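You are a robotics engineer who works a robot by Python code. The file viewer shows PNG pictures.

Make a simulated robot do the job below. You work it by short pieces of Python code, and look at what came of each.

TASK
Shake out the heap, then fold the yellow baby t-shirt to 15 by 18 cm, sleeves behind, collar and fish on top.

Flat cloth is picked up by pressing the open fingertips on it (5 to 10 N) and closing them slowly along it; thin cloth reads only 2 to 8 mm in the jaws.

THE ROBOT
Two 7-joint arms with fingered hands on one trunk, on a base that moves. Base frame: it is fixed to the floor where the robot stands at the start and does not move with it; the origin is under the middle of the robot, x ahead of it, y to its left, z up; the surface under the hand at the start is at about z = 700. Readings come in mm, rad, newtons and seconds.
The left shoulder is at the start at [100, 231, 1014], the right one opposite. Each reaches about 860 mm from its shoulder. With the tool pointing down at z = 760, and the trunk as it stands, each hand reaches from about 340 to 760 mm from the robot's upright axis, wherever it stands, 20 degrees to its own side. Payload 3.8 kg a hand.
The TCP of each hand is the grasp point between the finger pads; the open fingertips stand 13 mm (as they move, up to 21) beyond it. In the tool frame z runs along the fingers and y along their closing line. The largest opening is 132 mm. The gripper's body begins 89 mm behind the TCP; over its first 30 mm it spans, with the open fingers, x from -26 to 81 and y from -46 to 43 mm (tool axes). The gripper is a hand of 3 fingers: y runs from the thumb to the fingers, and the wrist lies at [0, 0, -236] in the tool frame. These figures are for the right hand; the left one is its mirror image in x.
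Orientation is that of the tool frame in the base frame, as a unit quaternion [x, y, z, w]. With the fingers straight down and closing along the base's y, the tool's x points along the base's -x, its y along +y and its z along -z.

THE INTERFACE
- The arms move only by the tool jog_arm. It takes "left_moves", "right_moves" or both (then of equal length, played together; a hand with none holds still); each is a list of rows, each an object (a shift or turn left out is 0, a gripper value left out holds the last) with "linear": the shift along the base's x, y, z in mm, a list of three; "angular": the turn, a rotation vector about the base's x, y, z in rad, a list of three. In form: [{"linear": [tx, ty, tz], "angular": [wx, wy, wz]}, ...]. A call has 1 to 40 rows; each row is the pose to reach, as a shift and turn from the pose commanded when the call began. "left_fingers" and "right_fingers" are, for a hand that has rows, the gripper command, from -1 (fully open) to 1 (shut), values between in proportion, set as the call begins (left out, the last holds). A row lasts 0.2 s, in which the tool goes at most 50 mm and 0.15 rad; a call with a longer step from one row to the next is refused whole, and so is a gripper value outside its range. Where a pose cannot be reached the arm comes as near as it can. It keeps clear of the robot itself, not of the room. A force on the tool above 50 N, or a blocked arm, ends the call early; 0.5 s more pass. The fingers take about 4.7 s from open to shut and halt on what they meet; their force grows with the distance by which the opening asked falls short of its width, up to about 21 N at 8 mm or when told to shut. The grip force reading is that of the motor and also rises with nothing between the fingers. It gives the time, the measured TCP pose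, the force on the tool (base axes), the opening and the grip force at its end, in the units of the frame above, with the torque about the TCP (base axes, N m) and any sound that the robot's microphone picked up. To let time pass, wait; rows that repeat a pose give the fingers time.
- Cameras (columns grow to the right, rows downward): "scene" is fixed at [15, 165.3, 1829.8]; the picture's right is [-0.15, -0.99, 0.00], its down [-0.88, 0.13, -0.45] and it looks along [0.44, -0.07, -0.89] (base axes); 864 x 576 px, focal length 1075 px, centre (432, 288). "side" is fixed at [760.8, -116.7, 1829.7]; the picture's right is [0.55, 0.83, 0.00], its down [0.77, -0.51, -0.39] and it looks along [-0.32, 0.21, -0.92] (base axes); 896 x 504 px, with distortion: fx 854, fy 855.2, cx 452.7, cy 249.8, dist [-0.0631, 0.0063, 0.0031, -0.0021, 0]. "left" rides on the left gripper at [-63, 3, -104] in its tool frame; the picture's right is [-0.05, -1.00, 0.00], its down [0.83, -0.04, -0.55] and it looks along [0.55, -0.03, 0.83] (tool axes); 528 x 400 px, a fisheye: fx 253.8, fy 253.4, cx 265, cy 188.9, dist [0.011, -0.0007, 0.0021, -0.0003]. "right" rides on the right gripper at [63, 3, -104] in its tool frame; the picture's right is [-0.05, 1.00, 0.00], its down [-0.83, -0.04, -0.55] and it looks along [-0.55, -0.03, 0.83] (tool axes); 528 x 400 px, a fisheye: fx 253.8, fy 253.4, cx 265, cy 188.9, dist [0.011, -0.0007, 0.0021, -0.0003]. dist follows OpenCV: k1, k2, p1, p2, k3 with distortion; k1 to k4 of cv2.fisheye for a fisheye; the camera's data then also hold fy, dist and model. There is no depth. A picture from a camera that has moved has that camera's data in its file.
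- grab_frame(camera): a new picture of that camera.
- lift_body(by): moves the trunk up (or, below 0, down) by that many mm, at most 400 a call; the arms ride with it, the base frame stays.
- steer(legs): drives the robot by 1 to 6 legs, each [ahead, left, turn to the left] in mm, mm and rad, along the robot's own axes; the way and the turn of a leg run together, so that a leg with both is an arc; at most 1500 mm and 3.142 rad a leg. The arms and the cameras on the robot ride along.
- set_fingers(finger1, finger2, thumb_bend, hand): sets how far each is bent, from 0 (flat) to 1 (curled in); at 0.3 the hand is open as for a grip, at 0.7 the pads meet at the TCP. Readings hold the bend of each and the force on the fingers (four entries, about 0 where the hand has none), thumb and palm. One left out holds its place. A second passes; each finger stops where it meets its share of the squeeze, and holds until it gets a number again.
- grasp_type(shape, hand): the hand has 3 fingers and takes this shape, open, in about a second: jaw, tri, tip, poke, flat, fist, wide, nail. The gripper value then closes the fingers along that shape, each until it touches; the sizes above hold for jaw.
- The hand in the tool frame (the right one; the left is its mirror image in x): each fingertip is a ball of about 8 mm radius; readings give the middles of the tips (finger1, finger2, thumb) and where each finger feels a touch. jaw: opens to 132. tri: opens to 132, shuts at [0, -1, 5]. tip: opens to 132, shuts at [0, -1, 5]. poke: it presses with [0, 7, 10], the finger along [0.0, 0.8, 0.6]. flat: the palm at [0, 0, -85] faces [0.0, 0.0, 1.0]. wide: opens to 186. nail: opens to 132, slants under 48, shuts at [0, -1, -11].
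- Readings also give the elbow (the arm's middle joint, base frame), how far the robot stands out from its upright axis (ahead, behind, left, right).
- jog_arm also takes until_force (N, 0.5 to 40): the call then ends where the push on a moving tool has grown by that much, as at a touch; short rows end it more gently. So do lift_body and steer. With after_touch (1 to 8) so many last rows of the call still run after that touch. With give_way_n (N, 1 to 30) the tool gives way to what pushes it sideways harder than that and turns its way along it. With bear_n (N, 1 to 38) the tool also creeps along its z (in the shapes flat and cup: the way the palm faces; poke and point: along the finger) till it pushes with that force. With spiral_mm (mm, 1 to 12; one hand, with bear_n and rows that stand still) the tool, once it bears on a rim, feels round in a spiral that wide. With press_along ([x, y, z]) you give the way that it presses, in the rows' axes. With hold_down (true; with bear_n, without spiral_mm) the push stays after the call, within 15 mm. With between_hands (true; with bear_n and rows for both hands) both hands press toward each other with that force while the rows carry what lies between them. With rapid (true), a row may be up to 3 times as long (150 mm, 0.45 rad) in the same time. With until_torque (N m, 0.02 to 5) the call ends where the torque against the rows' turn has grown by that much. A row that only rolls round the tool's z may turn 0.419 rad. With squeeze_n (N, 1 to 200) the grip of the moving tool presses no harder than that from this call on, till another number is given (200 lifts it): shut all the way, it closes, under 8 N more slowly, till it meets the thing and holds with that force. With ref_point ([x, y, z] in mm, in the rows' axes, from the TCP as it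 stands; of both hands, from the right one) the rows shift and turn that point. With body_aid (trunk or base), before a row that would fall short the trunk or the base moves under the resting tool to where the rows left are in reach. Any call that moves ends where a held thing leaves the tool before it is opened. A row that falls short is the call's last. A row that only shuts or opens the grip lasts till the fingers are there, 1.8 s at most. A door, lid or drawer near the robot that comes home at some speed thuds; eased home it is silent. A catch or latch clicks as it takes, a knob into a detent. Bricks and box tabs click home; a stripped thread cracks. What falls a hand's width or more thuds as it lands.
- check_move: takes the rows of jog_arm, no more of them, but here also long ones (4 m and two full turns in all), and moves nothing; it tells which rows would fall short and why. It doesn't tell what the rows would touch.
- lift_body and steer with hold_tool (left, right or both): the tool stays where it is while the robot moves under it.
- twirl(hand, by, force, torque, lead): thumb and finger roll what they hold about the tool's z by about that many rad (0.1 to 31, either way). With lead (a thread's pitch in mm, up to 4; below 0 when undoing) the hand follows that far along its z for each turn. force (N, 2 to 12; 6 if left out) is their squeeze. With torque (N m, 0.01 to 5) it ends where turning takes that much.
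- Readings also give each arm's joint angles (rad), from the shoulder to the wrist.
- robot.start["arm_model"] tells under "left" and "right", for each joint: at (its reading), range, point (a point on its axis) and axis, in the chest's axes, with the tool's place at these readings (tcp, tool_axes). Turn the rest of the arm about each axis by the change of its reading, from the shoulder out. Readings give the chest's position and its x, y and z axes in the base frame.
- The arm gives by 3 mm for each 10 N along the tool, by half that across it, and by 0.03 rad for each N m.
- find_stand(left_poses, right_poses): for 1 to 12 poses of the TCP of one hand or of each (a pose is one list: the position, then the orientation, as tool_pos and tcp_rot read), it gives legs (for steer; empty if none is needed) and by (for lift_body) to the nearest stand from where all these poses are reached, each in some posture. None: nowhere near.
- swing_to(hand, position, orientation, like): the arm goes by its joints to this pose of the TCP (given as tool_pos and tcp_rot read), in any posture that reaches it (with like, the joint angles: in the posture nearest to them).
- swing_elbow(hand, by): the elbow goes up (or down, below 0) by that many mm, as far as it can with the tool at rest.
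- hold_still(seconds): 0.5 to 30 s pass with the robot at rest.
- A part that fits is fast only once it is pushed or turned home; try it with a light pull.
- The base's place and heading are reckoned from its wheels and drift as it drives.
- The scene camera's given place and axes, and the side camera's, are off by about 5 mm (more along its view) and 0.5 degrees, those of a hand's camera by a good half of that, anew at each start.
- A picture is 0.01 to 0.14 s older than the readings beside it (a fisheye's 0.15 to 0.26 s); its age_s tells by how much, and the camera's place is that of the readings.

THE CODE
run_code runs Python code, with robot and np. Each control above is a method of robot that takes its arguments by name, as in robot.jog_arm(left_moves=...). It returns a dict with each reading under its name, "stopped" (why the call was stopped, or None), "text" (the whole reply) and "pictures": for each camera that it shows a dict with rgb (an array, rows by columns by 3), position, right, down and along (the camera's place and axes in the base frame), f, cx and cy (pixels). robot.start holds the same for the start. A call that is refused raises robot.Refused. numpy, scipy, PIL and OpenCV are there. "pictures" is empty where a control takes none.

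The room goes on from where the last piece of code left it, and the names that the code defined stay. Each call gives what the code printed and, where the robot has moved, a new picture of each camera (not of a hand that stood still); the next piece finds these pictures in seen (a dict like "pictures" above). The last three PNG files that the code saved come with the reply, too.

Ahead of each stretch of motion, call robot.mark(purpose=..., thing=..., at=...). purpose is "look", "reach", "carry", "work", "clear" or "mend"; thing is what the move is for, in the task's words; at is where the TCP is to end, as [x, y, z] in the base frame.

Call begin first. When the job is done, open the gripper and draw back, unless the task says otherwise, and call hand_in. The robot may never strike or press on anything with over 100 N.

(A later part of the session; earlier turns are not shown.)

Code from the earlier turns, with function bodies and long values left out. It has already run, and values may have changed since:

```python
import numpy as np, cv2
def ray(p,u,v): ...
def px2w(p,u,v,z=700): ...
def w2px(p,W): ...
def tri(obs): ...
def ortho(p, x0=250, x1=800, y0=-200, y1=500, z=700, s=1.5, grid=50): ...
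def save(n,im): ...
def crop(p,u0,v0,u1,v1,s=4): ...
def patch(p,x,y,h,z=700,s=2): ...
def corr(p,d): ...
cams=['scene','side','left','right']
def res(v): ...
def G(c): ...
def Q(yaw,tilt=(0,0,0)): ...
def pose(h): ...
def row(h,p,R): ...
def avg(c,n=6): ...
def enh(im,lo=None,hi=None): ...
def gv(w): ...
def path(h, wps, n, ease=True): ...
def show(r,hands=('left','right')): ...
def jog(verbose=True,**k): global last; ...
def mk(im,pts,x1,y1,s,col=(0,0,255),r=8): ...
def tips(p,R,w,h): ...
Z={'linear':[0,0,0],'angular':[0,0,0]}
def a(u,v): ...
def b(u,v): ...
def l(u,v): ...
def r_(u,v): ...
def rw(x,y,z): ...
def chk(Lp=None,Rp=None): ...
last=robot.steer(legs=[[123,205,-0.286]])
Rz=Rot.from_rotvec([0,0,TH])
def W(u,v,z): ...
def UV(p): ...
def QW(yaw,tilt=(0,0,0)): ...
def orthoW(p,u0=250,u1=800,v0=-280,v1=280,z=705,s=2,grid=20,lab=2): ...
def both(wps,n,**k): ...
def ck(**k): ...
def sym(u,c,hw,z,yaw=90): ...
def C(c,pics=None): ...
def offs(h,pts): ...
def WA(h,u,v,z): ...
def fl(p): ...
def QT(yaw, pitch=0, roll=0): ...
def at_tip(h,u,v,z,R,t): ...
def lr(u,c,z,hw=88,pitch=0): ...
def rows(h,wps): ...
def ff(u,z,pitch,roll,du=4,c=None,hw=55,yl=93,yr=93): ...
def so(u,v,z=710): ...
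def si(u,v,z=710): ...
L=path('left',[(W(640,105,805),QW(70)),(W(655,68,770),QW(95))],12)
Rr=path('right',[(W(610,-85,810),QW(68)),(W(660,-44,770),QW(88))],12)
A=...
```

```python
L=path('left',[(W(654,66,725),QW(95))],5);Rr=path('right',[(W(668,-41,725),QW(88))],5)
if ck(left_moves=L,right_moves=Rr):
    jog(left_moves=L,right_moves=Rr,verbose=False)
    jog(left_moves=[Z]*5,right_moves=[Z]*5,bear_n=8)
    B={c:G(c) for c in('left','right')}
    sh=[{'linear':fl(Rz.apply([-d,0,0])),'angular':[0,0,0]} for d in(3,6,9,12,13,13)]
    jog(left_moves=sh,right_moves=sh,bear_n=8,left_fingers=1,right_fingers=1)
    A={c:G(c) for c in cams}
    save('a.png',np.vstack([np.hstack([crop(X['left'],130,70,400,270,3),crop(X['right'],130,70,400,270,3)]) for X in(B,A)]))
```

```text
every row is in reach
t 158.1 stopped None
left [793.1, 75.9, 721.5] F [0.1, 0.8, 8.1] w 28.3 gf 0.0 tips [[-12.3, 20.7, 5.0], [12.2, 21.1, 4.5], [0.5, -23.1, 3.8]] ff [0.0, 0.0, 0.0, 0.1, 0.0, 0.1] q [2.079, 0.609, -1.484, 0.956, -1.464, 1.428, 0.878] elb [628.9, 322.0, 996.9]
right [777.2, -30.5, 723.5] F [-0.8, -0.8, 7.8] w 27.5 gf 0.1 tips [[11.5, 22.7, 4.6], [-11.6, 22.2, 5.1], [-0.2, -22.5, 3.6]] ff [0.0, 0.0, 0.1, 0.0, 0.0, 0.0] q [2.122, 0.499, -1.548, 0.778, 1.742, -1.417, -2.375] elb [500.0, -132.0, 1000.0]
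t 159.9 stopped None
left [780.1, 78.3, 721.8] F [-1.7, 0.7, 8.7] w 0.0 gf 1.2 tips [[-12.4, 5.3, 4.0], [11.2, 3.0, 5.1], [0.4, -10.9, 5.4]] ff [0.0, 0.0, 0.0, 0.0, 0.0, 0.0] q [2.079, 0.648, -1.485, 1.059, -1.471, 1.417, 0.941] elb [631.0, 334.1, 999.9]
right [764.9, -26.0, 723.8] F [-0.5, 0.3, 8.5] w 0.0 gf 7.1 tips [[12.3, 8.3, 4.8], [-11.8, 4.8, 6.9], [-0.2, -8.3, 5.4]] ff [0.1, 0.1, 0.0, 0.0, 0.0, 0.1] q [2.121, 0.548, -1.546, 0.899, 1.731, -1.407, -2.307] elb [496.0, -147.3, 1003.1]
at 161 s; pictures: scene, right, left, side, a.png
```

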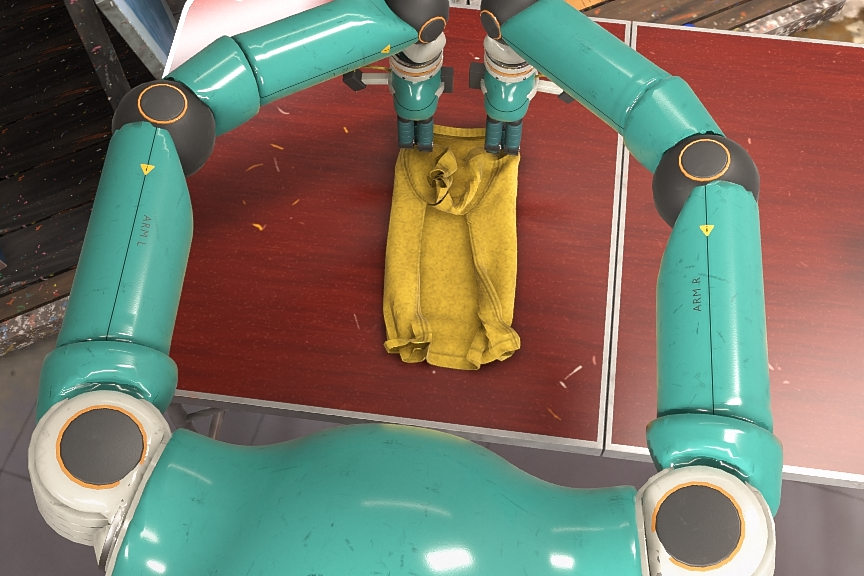

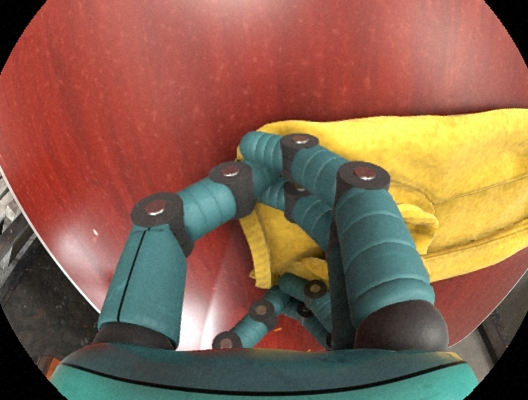

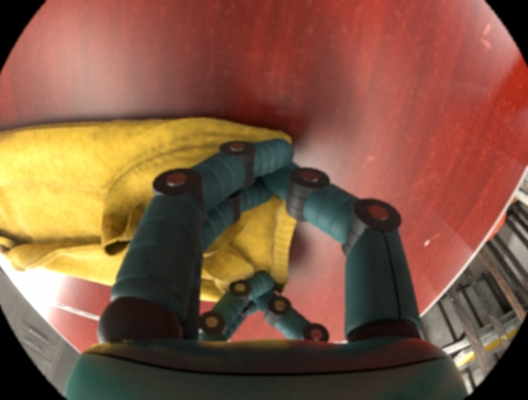

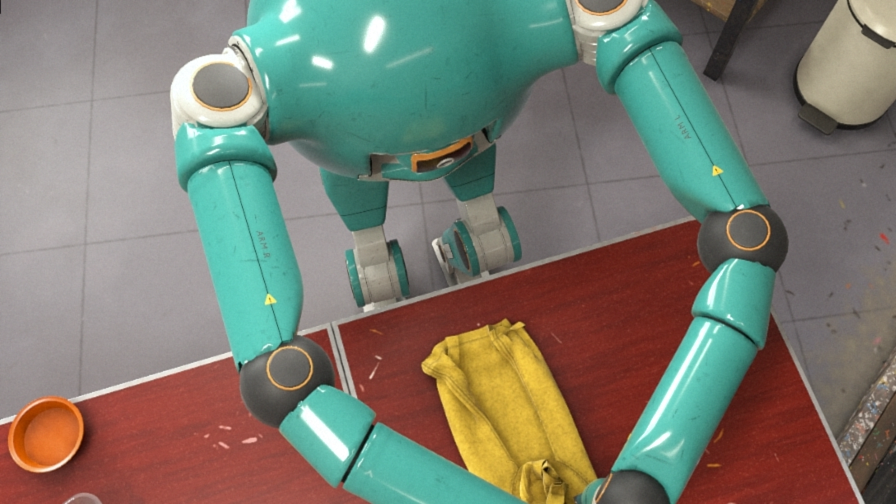

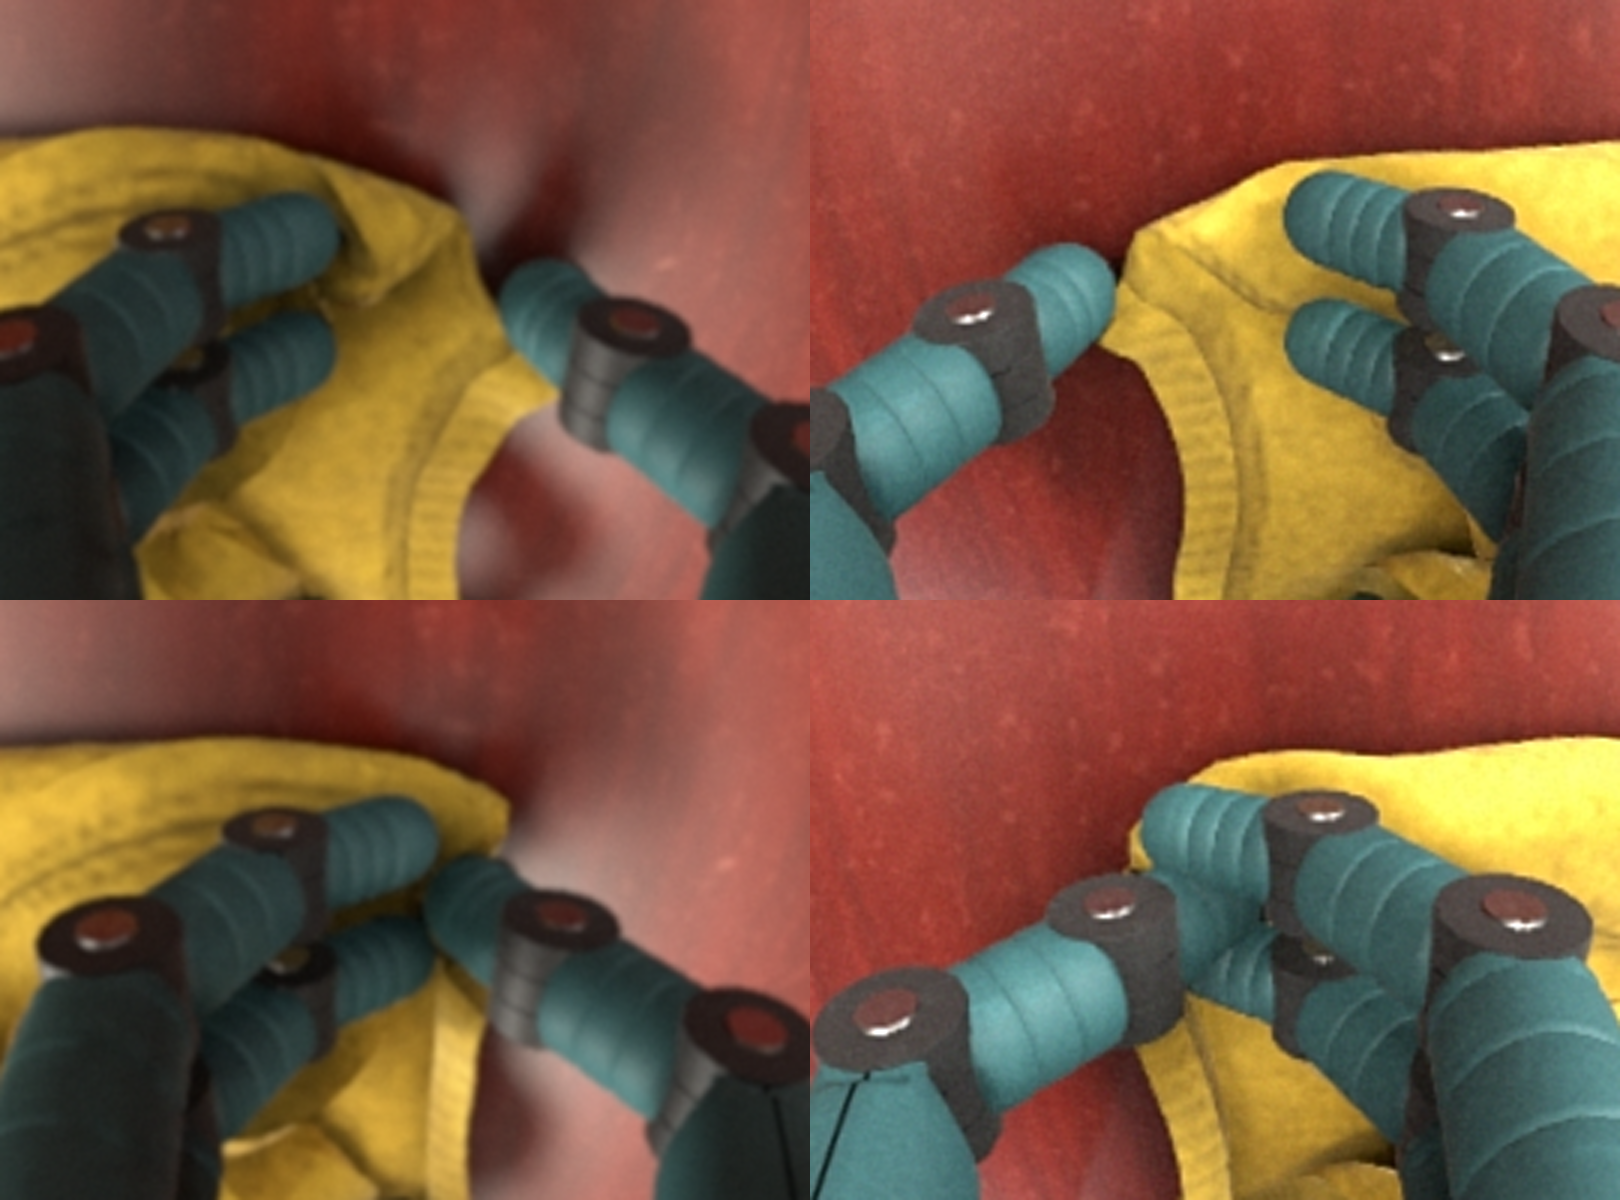

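```python
robot.mark(purpose='mend',thing='grip the shoulder corners of the yellow t-shirt anew',at=fl(W(645,66,720)))
jog(left_moves=path('left',[(W(641,66,740),None)],2),right_moves=path('right',[(W(655,-41,742),None)],2))
jog(left_moves=path('left',[(W(643,66,760),None)],6),right_moves=path('right',[(W(655,-41,760),None)],6),left_fingers=gv(40),right_fingers=gv(40))
A={c:avg(c,2) for c in cams}
a1=orthoW(A['left'],590,720,0,130,s=6,z=712);a2=orthoW(A['right'],590,720,-110,20,s=6,z=712)
save('a.png',np.hstack([a1,a2]))
save('b.png',np.hstack([crop(A['left'],130,70,400,310,3),crop(A['right'],130,70,400,310,3)]))
```

```text
t 161.7 stopped None
left [782.3, 79.8, 735.0] F [0.3, 0.3, -0.2] w 0.0 gf 20.6 tips [[-11.8, -4.3, 2.2], [11.7, -2.6, 3.0], [-0.5, 0.1, -0.9]] ff [0.0, 0.0, 0.0, 0.0, 0.0, 0.0] q [2.098, 0.66, -1.478, 1.066, -1.464, 1.44, 0.941] elb [632.0, 335.9, 1007.0]
right [765.0, -28.6, 736.8] F [0.4, -0.3, -0.1] w 0.0 gf 21.8 tips [[11.9, -0.4, 1.7], [-12.1, 0.9, 2.9], [0.5, 0.0, 0.7]] ff [0.1, 0.0, 0.0, 0.0, 0.0, 0.0] q [2.136, 0.564, -1.534, 0.911, 1.733, -1.431, -2.304] elb [495.0, -150.0, 1010.1]
t 163.3 stopped None
left [783.0, 79.4, 759.8] F [0.2, 0.1, -0.3] w 39.8 gf 0.0 tips [[-12.7, 27.8, 4.7], [11.5, 27.7, 4.7], [-0.4, -28.8, 3.6]] ff [0.0, 0.0, 0.1, 0.1, 0.0, 0.1] q [2.133, 0.668, -1.464, 1.065, -1.447, 1.48, 0.935] elb [631.0, 336.1, 1020.1]
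right [765.6, -27.5, 760.6] F [0.4, -0.1, 0.3] w 40.6 gf 0.1 tips [[12.1, 28.1, 5.0], [-12.5, 28.3, 4.9], [-0.8, -28.7, 4.5]] ff [0.1, 0.1, 0.1, 0.1, 0.0, 0.1] q [2.168, 0.572, -1.513, 0.913, 1.74, -1.473, -2.302] elb [494.1, -149.9, 1022.1]
at 163 s; pictures: scene, right, left, side, a.png, b.png
```

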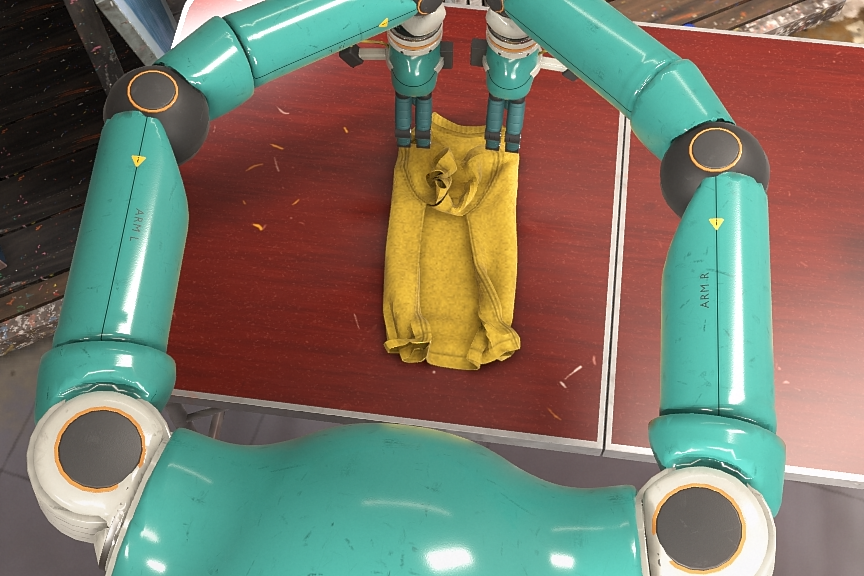

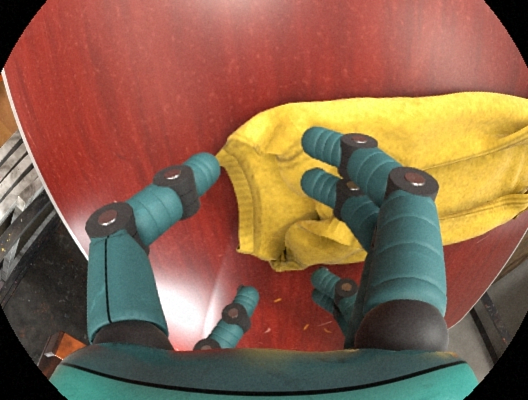

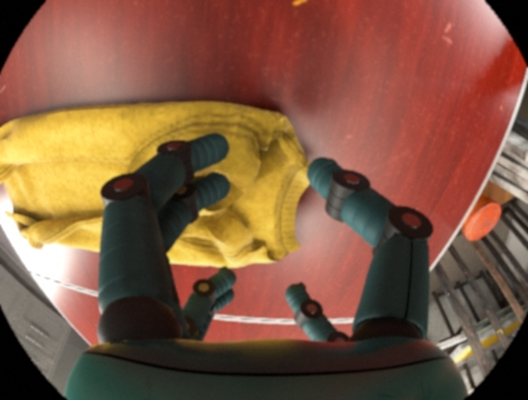

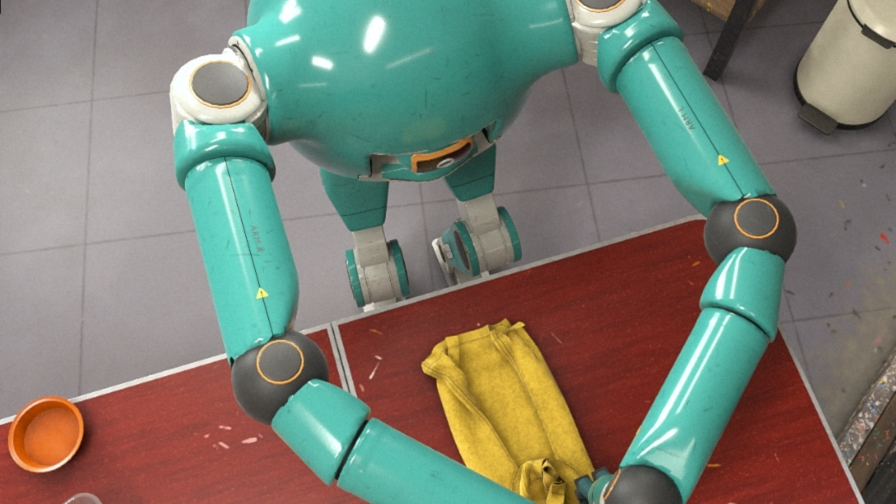

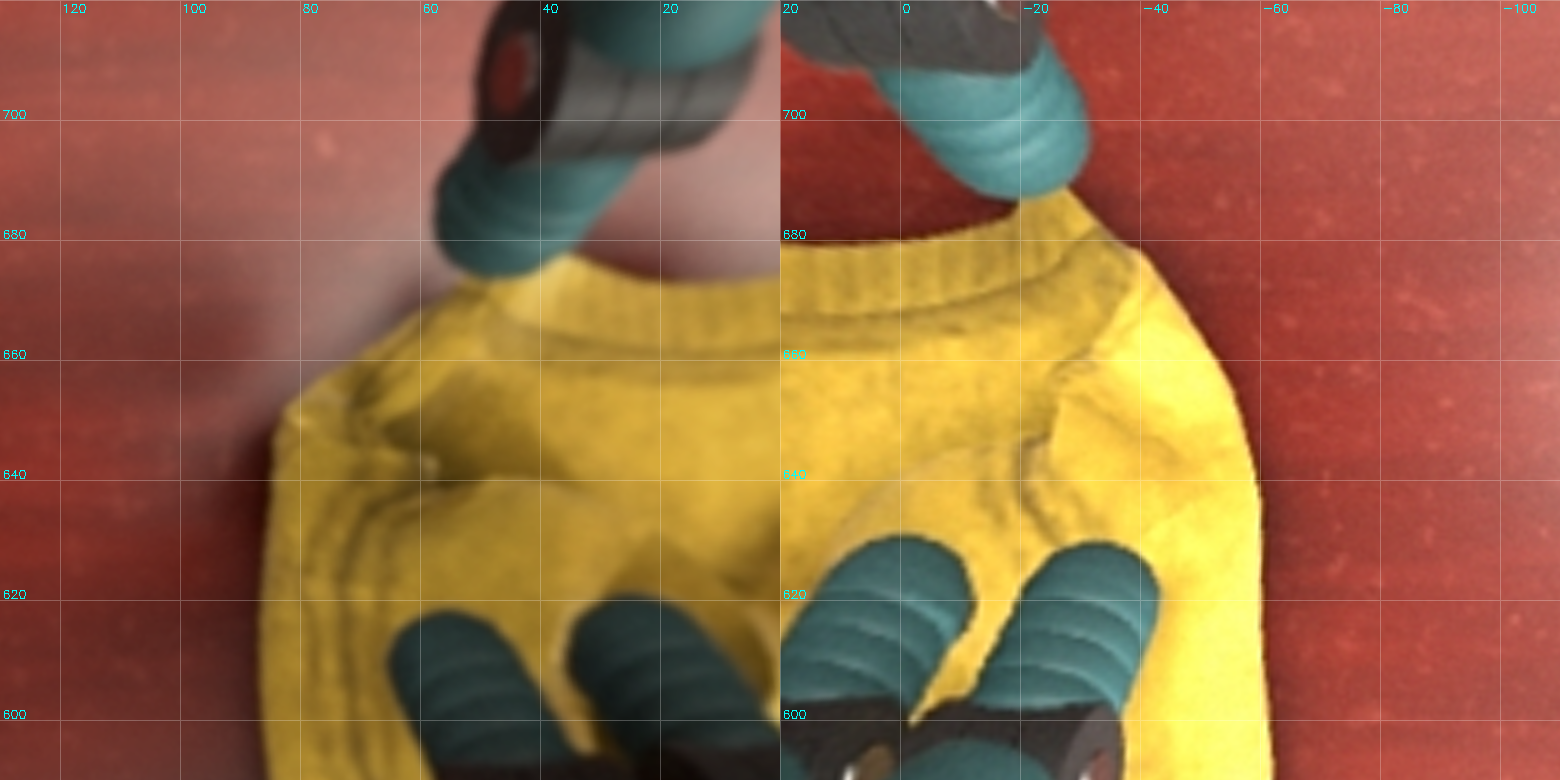

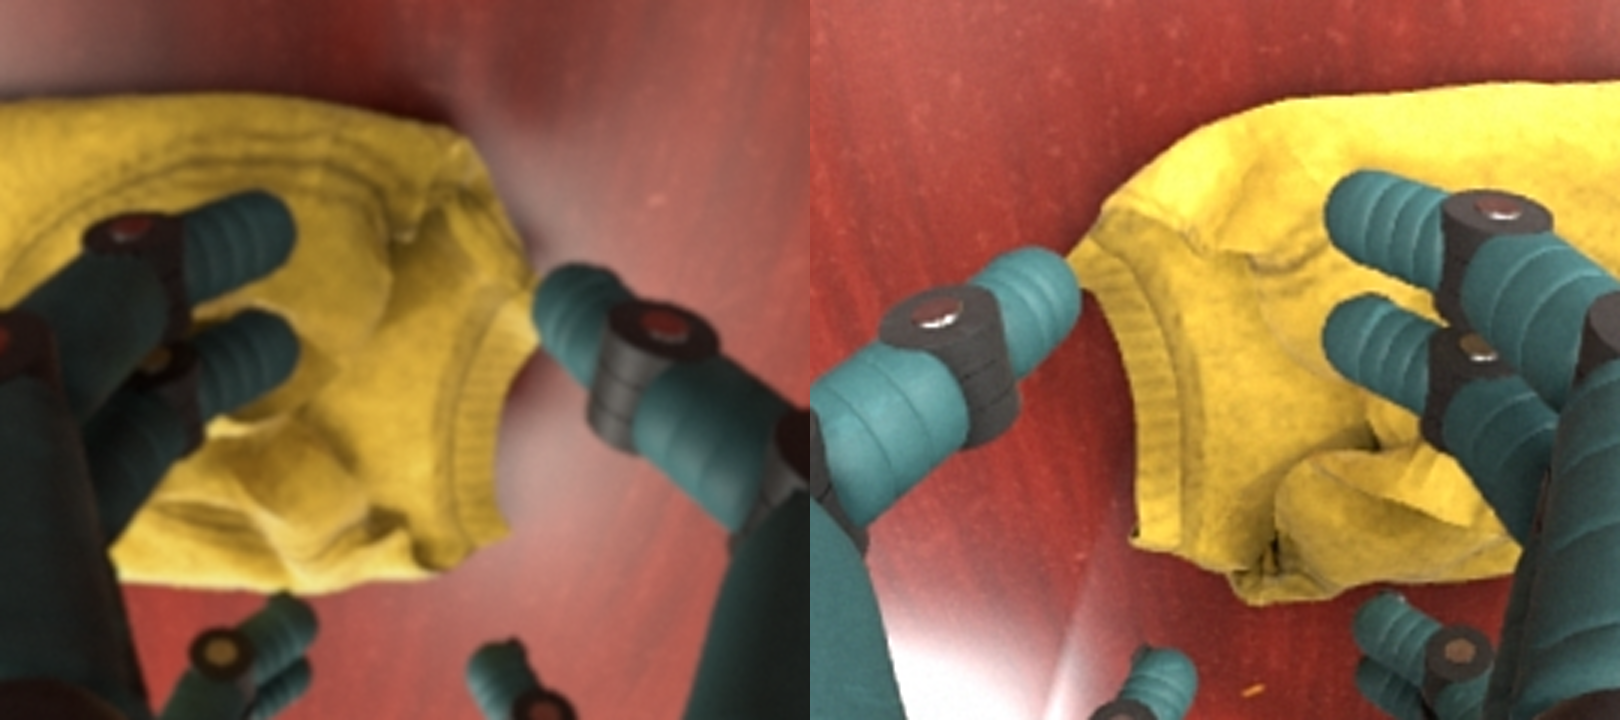

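```python
L=path('left',[(W(633,66,726),QW(95))],4);Rr=path('right',[(W(645,-39,727),QW(90))],4)
if ck(left_moves=L,right_moves=Rr):
    jog(left_moves=L,right_moves=Rr,verbose=False,left_fingers=gv(37),right_fingers=gv(37))
    jog(left_moves=[Z]*5,right_moves=[Z]*5,bear_n=8)
    B={c:G(c) for c in('left','right')}
    jog(left_moves=[Z]*8,right_moves=[Z]*8,bear_n=8,left_fingers=1,right_fingers=1)
    A={c:G(c) for c in cams}
    save('a.png',np.vstack([np.hstack([crop(X['left'],130,70,400,270,3),crop(X['right'],130,70,400,270,3)]) for X in(B,A)]))
```

```text
every row is in reach
t 166.2 stopped None
left [773.8, 81.4, 721.9] F [0.0, 0.6, 8.3] w 37.7 gf 0.1 tips [[-12.1, 26.4, 5.3], [12.0, 25.9, 5.0], [0.0, -28.2, 4.4]] ff [0.0, 0.0, 0.0, 0.0, 0.1, 0.0] q [2.073, 0.667, -1.48, 1.105, -1.477, 1.421, 0.967] elb [633.2, 339.9, 1000.0]
right [756.1, -22.5, 722.9] F [0.7, -1.2, 7.8] w 35.9 gf 0.0 tips [[12.1, 26.1, 5.4], [-12.6, 26.1, 5.3], [-0.5, -26.9, 3.7]] ff [0.0, 0.1, 0.0, 0.0, 0.1, 0.0] q [2.105, 0.574, -1.513, 0.967, 1.698, -1.417, -2.297] elb [493.0, -155.1, 1001.0]
t 169.9 stopped None
left [773.6, 80.9, 721.3] F [-0.3, -0.5, 8.2] w 1.6 gf 20.6 tips [[-12.1, 9.8, 4.8], [12.2, 9.3, 4.1], [0.0, -7.5, 4.4]] ff [0.1, 0.0, 0.1, 0.0, 0.1, 0.0] q [2.072, 0.672, -1.48, 1.117, -1.484, 1.414, 0.983] elb [633.1, 341.9, 1000.1]
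right [756.2, -21.4, 723.0] F [-0.4, 0.3, 7.2] w 1.2 gf 20.9 tips [[11.9, 10.9, 5.3], [-11.9, 8.7, 5.0], [0.7, -5.8, 2.7]] ff [0.0, 0.0, 0.1, 0.0, 0.1, 0.0] q [2.105, 0.579, -1.511, 0.983, 1.693, -1.41, -2.288] elb [493.1, -157.0, 1001.9]
at 170 s; pictures: scene, right, left, side, a.png
```

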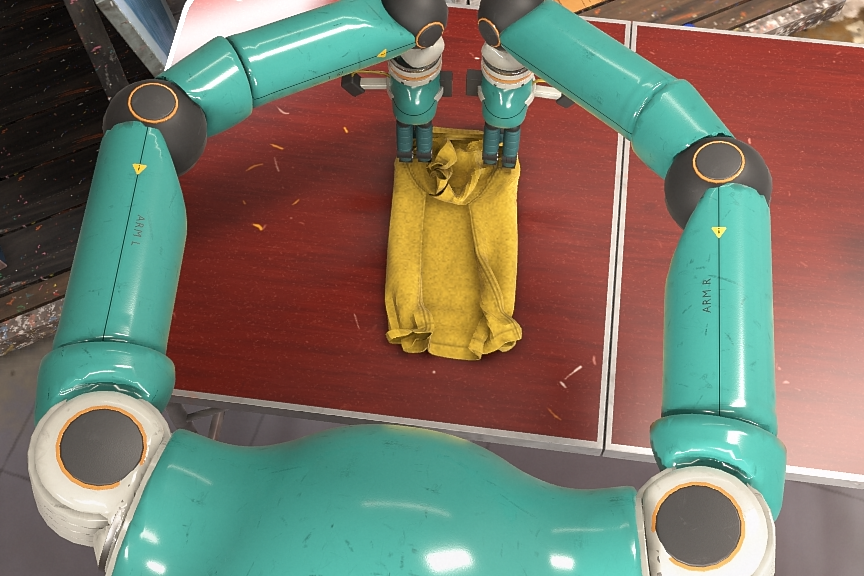

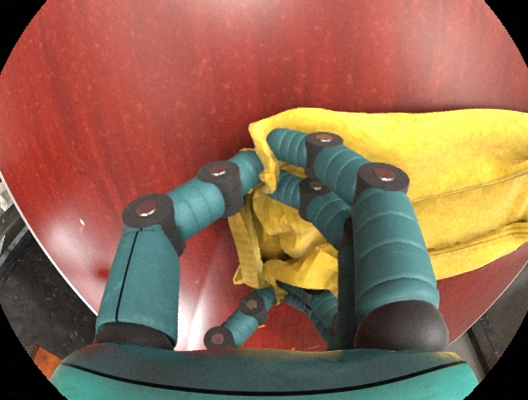

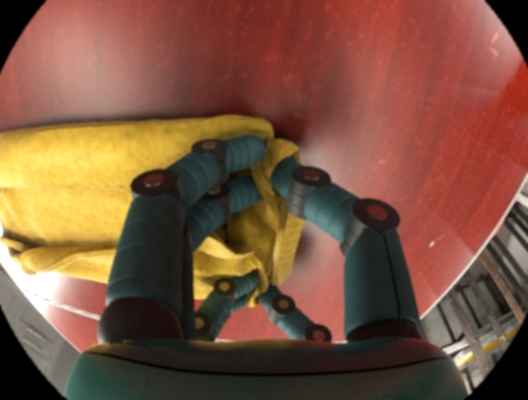

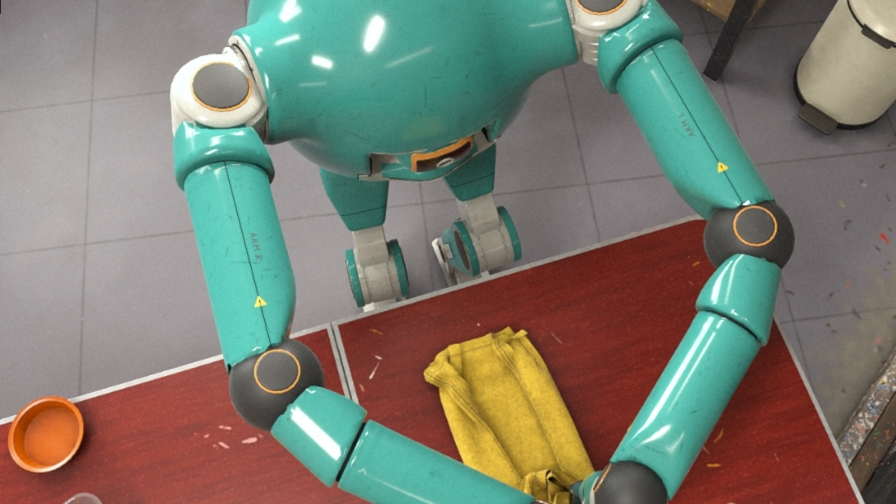

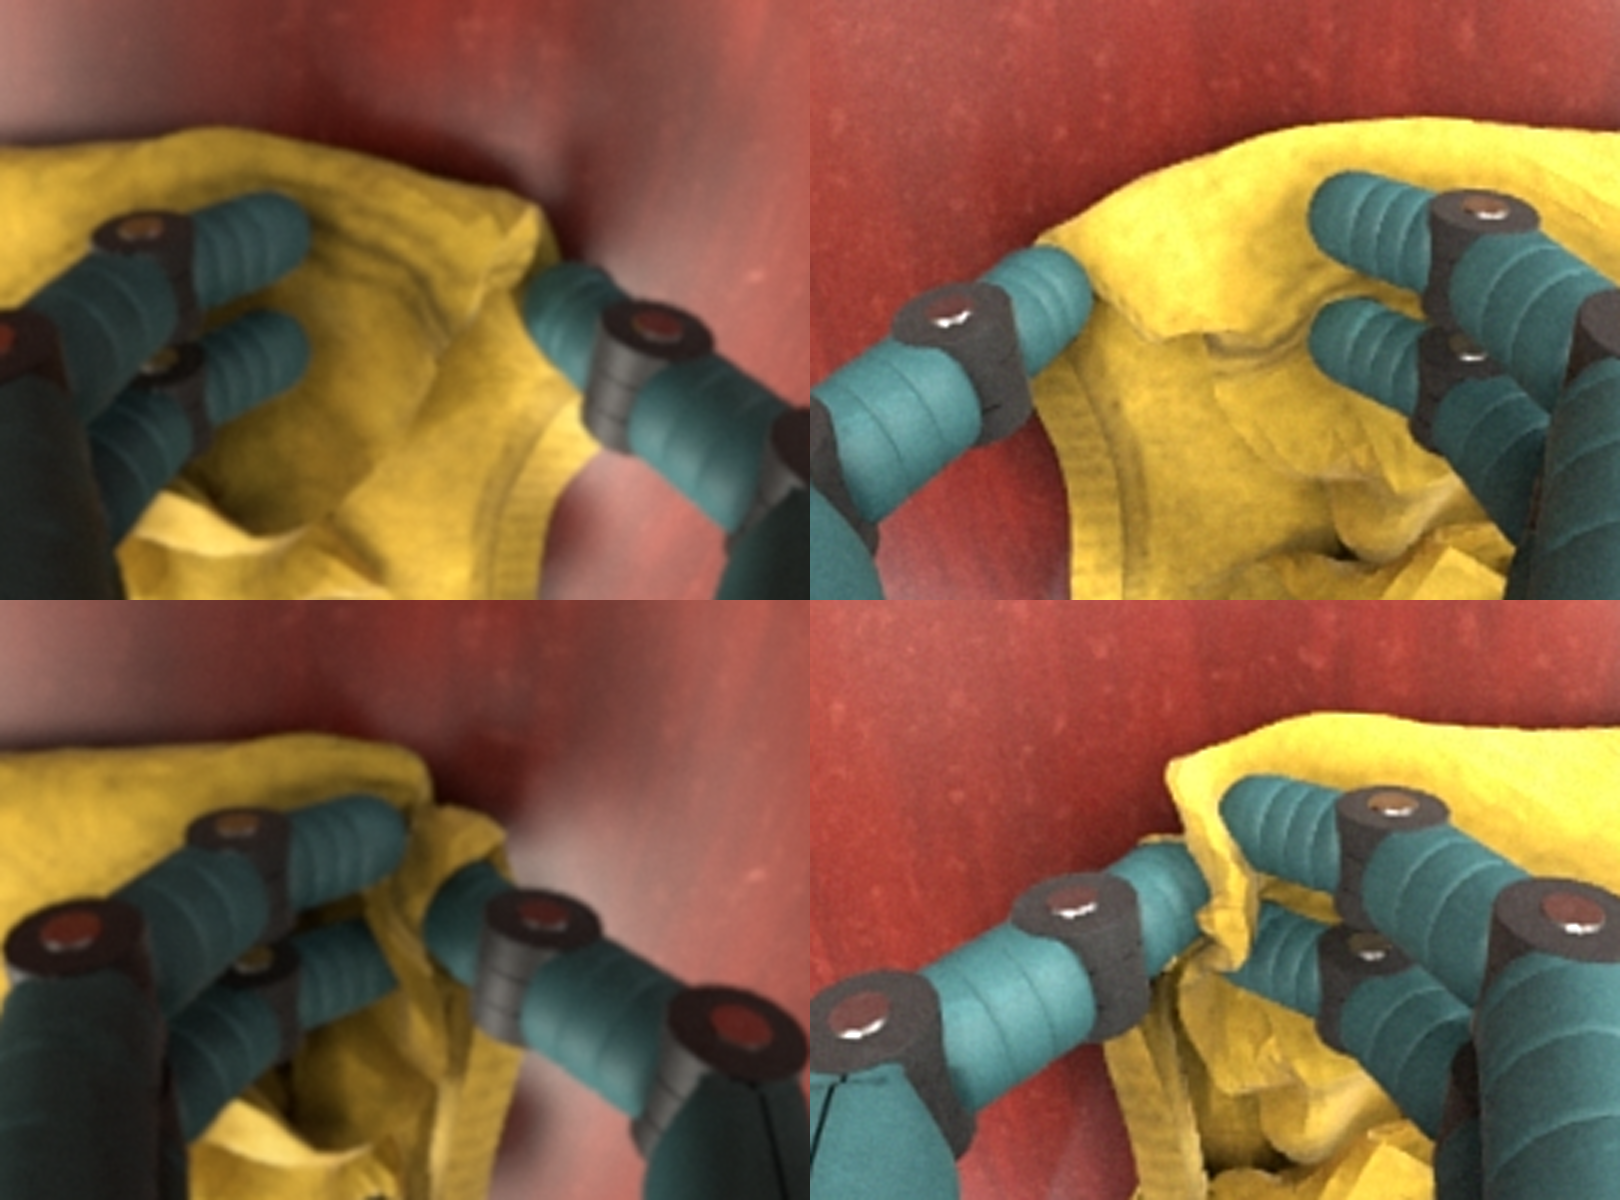

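```python
robot.mark(purpose='work',thing='fold the collar end of the yellow t-shirt over to the hem',at=fl(W(410,54,750)))
L=path('left',[(W(622,66,745),QT(95,3)),(W(585,64,795),QT(94,12))],8);Rr=path('right',[(W(634,-40,746),QT(90,3)),(W(595,-41,795),QT(92,12))],8)
if ck(left_moves=L,right_moves=Rr): jog(left_moves=L,right_moves=Rr)
A={c:G(c) for c in cams}
save('a.png',np.hstack([crop(A['left'],30,50,400,340,2.4),crop(A['right'],130,50,500,340,2.4)]))
save('b.png',np.hstack([orthoW(A['scene'],320,710,-120,140,s=2.4,grid=20,z=710),orthoW(A['side'],320,710,-120,140,s=2.4,grid=20,z=710)]))
```

```text
every row is in reach
t 172.0 stopped None
left [727.7, 93.1, 789.7] F [0.1, -0.3, -0.6] w 1.1 gf 20.6 tips [[-12.2, 8.6, 5.3], [11.6, 7.3, 3.8], [-0.4, -6.7, 3.7]] ff [0.0, 0.0, 0.0, 0.0, 0.0, 0.1] q [2.185, 0.885, -1.473, 1.648, -1.625, 1.396, 1.328] elb [632.9, 400.0, 1050.0]
right [707.6, -12.5, 790.5] F [0.2, 0.4, 0.4] w 1.0 gf 20.8 tips [[11.9, 10.9, 5.3], [-12.2, 8.0, 4.9], [-0.3, -5.0, 3.0]] ff [0.0, 0.0, 0.0, 0.1, 0.0, 0.0] q [2.229, 0.824, -1.527, 1.566, 1.557, -1.367, -1.936] elb [462.1, -217.0, 1057.9]
at 172 s; pictures: scene, right, left, side, a.png, b.png
```

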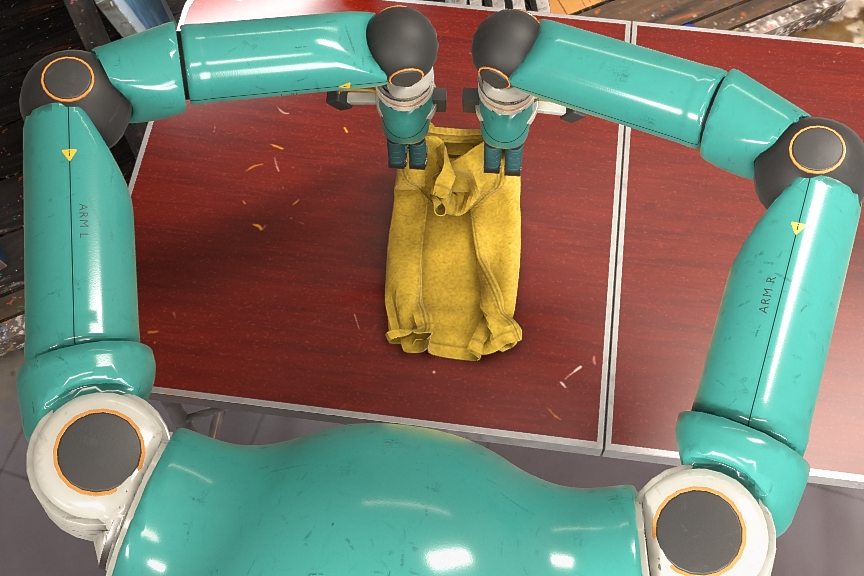

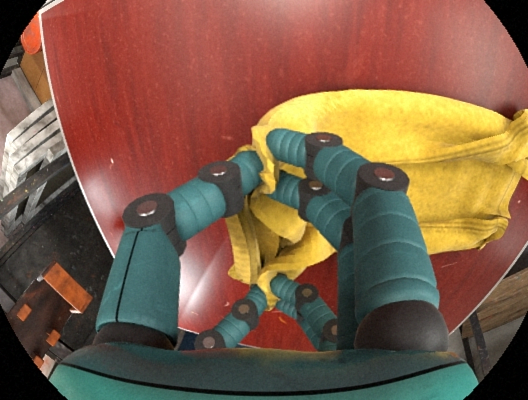

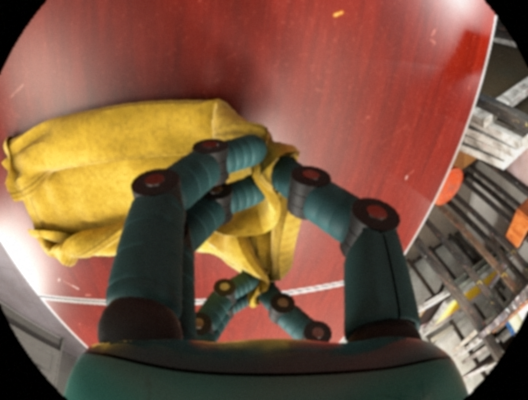

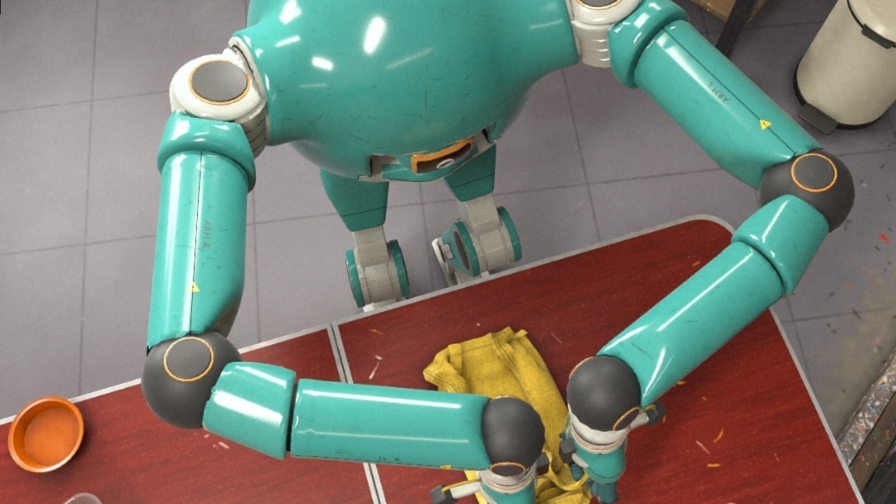

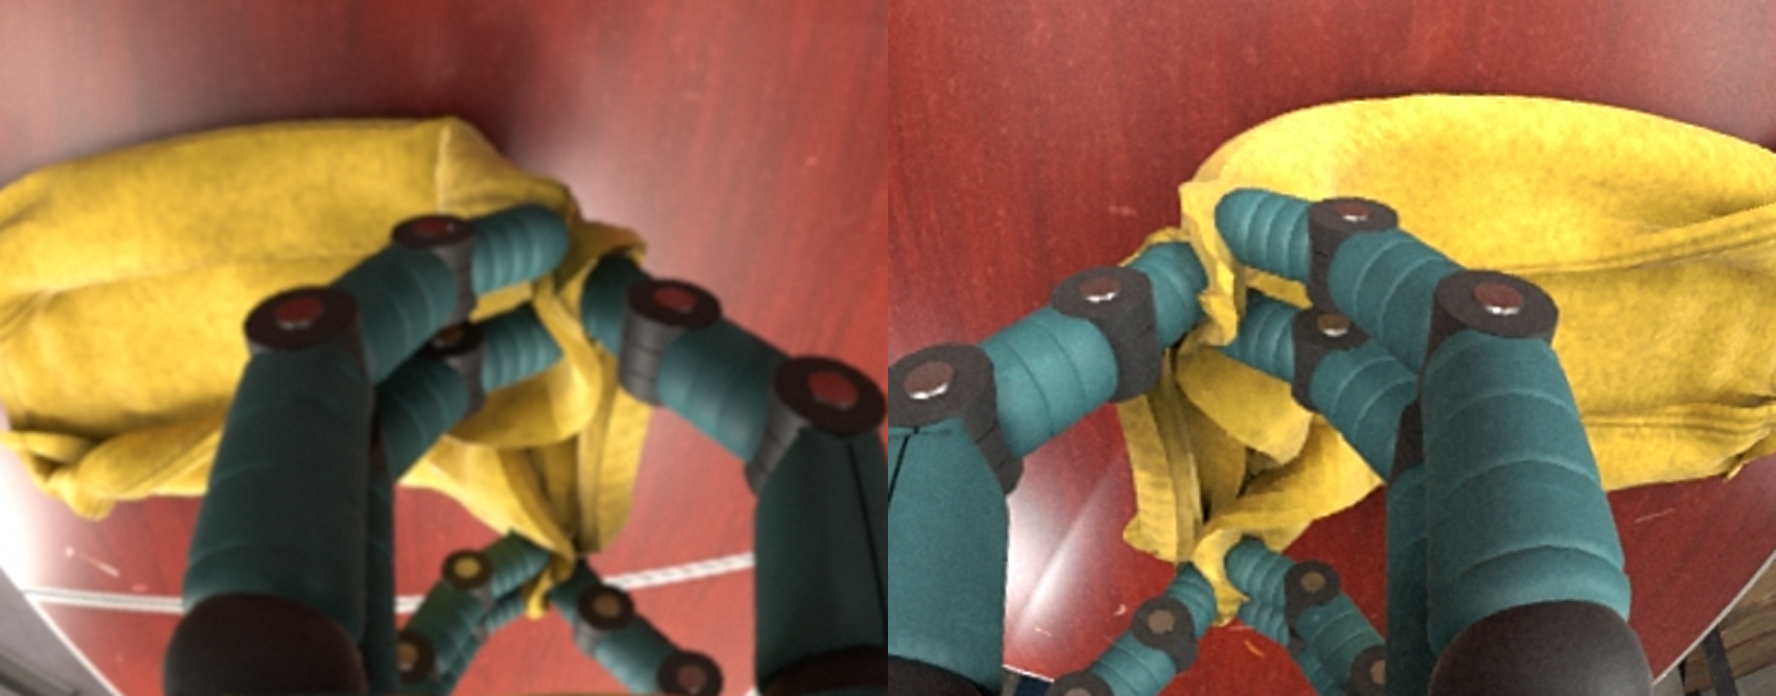

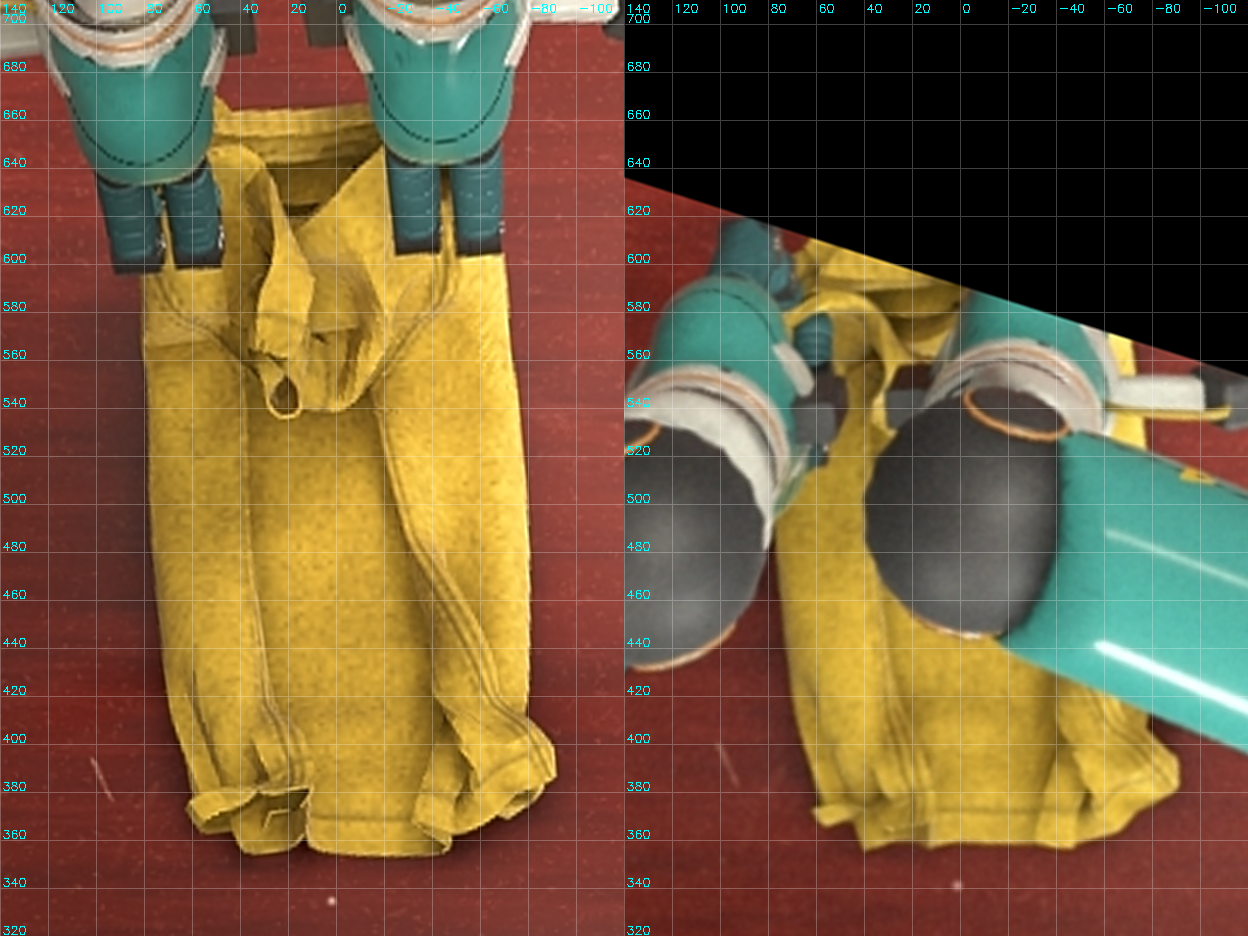

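```python
print(last['text'])
s=G('scene'); sd=G('side')
save('a.png',s['rgb']); save('b.png',sd['rgb'])
```

```text
t: 172.0
left_tool_pos: [727.7, 93.1, 789.7]
left_tcp_rot: [-0.626, 0.773, -0.085, 0.062]
left_ft_force: [0.1, -0.3, -0.6]
left_moment: [-0.03, 0.02, -0.02]
left_gripper_width: 1.1
left_finger_force: 20.6
left_shape: jaw
left_bend: [0.69, 0.71, 0.7]
left_finger forces: [0.0, 0.0, 0.0, 0.0, 0.0, 0.1]
left_fingertips: [[-12.2, 8.6, 5.3], [11.6, 7.3, 3.8], [-0.4, -6.7, 3.7]]
left_joint angles: [2.185, 0.885, -1.473, 1.648, -1.625, 1.396, 1.328]
left_elbow: [632.9, 400.0, 1050.0]
right_tool_pos: [707.6, -12.5, 790.5]
right_tcp_rot: [-0.613, 0.784, -0.085, 0.057]
right_ft_force: [0.2, 0.4, 0.4]
right_moment: [-0.01, 0.06, 0.01]
right_gripper_width: 1.0
right_finger_force: 20.8
right_shape: jaw
right_bend: [0.69, 0.7, 0.7]
right_finger forces: [0.0, 0.0, 0.0, 0.1, 0.0, 0.0]
right_fingertips: [[11.9, 10.9, 5.3], [-12.2, 8.0, 4.9], [-0.3, -5.0, 3.0]]
right_joint angles: [2.229, 0.824, -1.527, 1.566, 1.557, -1.367, -1.936]
right_elbow: [462.1, -217.0, 1057.9]
left joints allow a turn about the tool's z of: [4.189, -1.571]
right joints allow a turn about the tool's z of: [4.887, -1.047]
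trunk travel left (down, up): [-296.0, 186.0]
robot x, y, heading: [147.1, 193.2, -0.276]
stands out: [640.0, 290.0, 400.0, 380.0]
chest position: [202.9, 178.7, 997.8]
chest axes: [[0.8083, -0.231, -0.5415], [0.2748, 0.9615, 0.0], [0.5207, -0.1488, 0.8407]]
at 172 s; pictures: a.png, b.png
```

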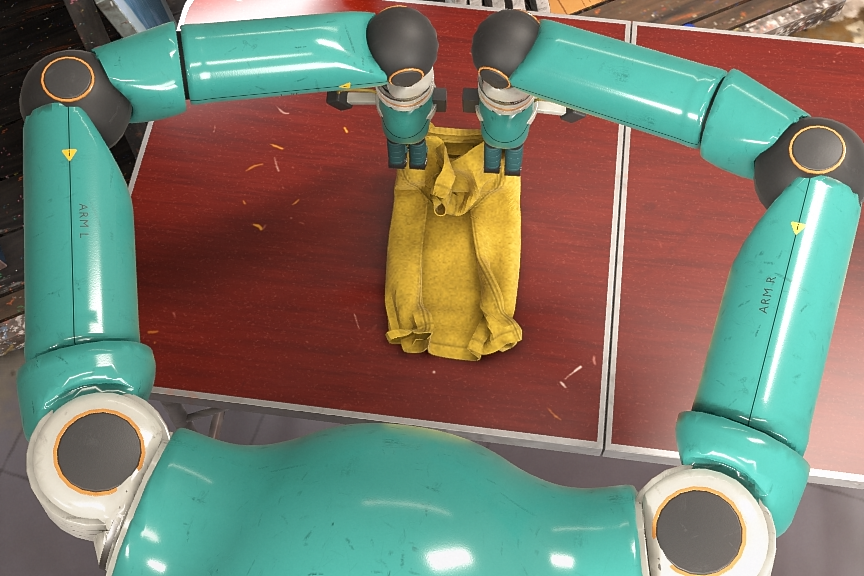

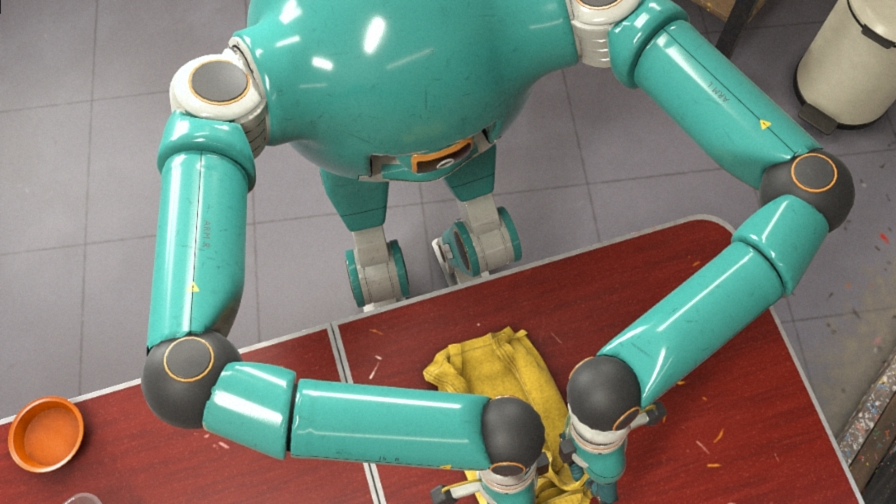

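```python
s=avg('scene',4)
save('a.png',crop(s,360,90,560,380,3))
l=G('left'); r=G('right')
import cv2
save('b.png',np.hstack([cv2.resize(l['rgb'],None,fx=1.6,fy=1.6,interpolation=cv2.INTER_CUBIC),cv2.resize(r['rgb'],None,fx=1.6,fy=1.6,interpolation=cv2.INTER_CUBIC)]))
save('c.png',orthoW(s,300,720,-140,140,z=705,s=2.5,grid=20))
print(UV(pose('left')[0]),UV(pose('right')[0]))
```

```text
[585.59671677  64.44265127 789.7       ] [595.46265895 -42.59955155 790.5       ]
at 172 s; pictures: a.png, b.png, c.png
```

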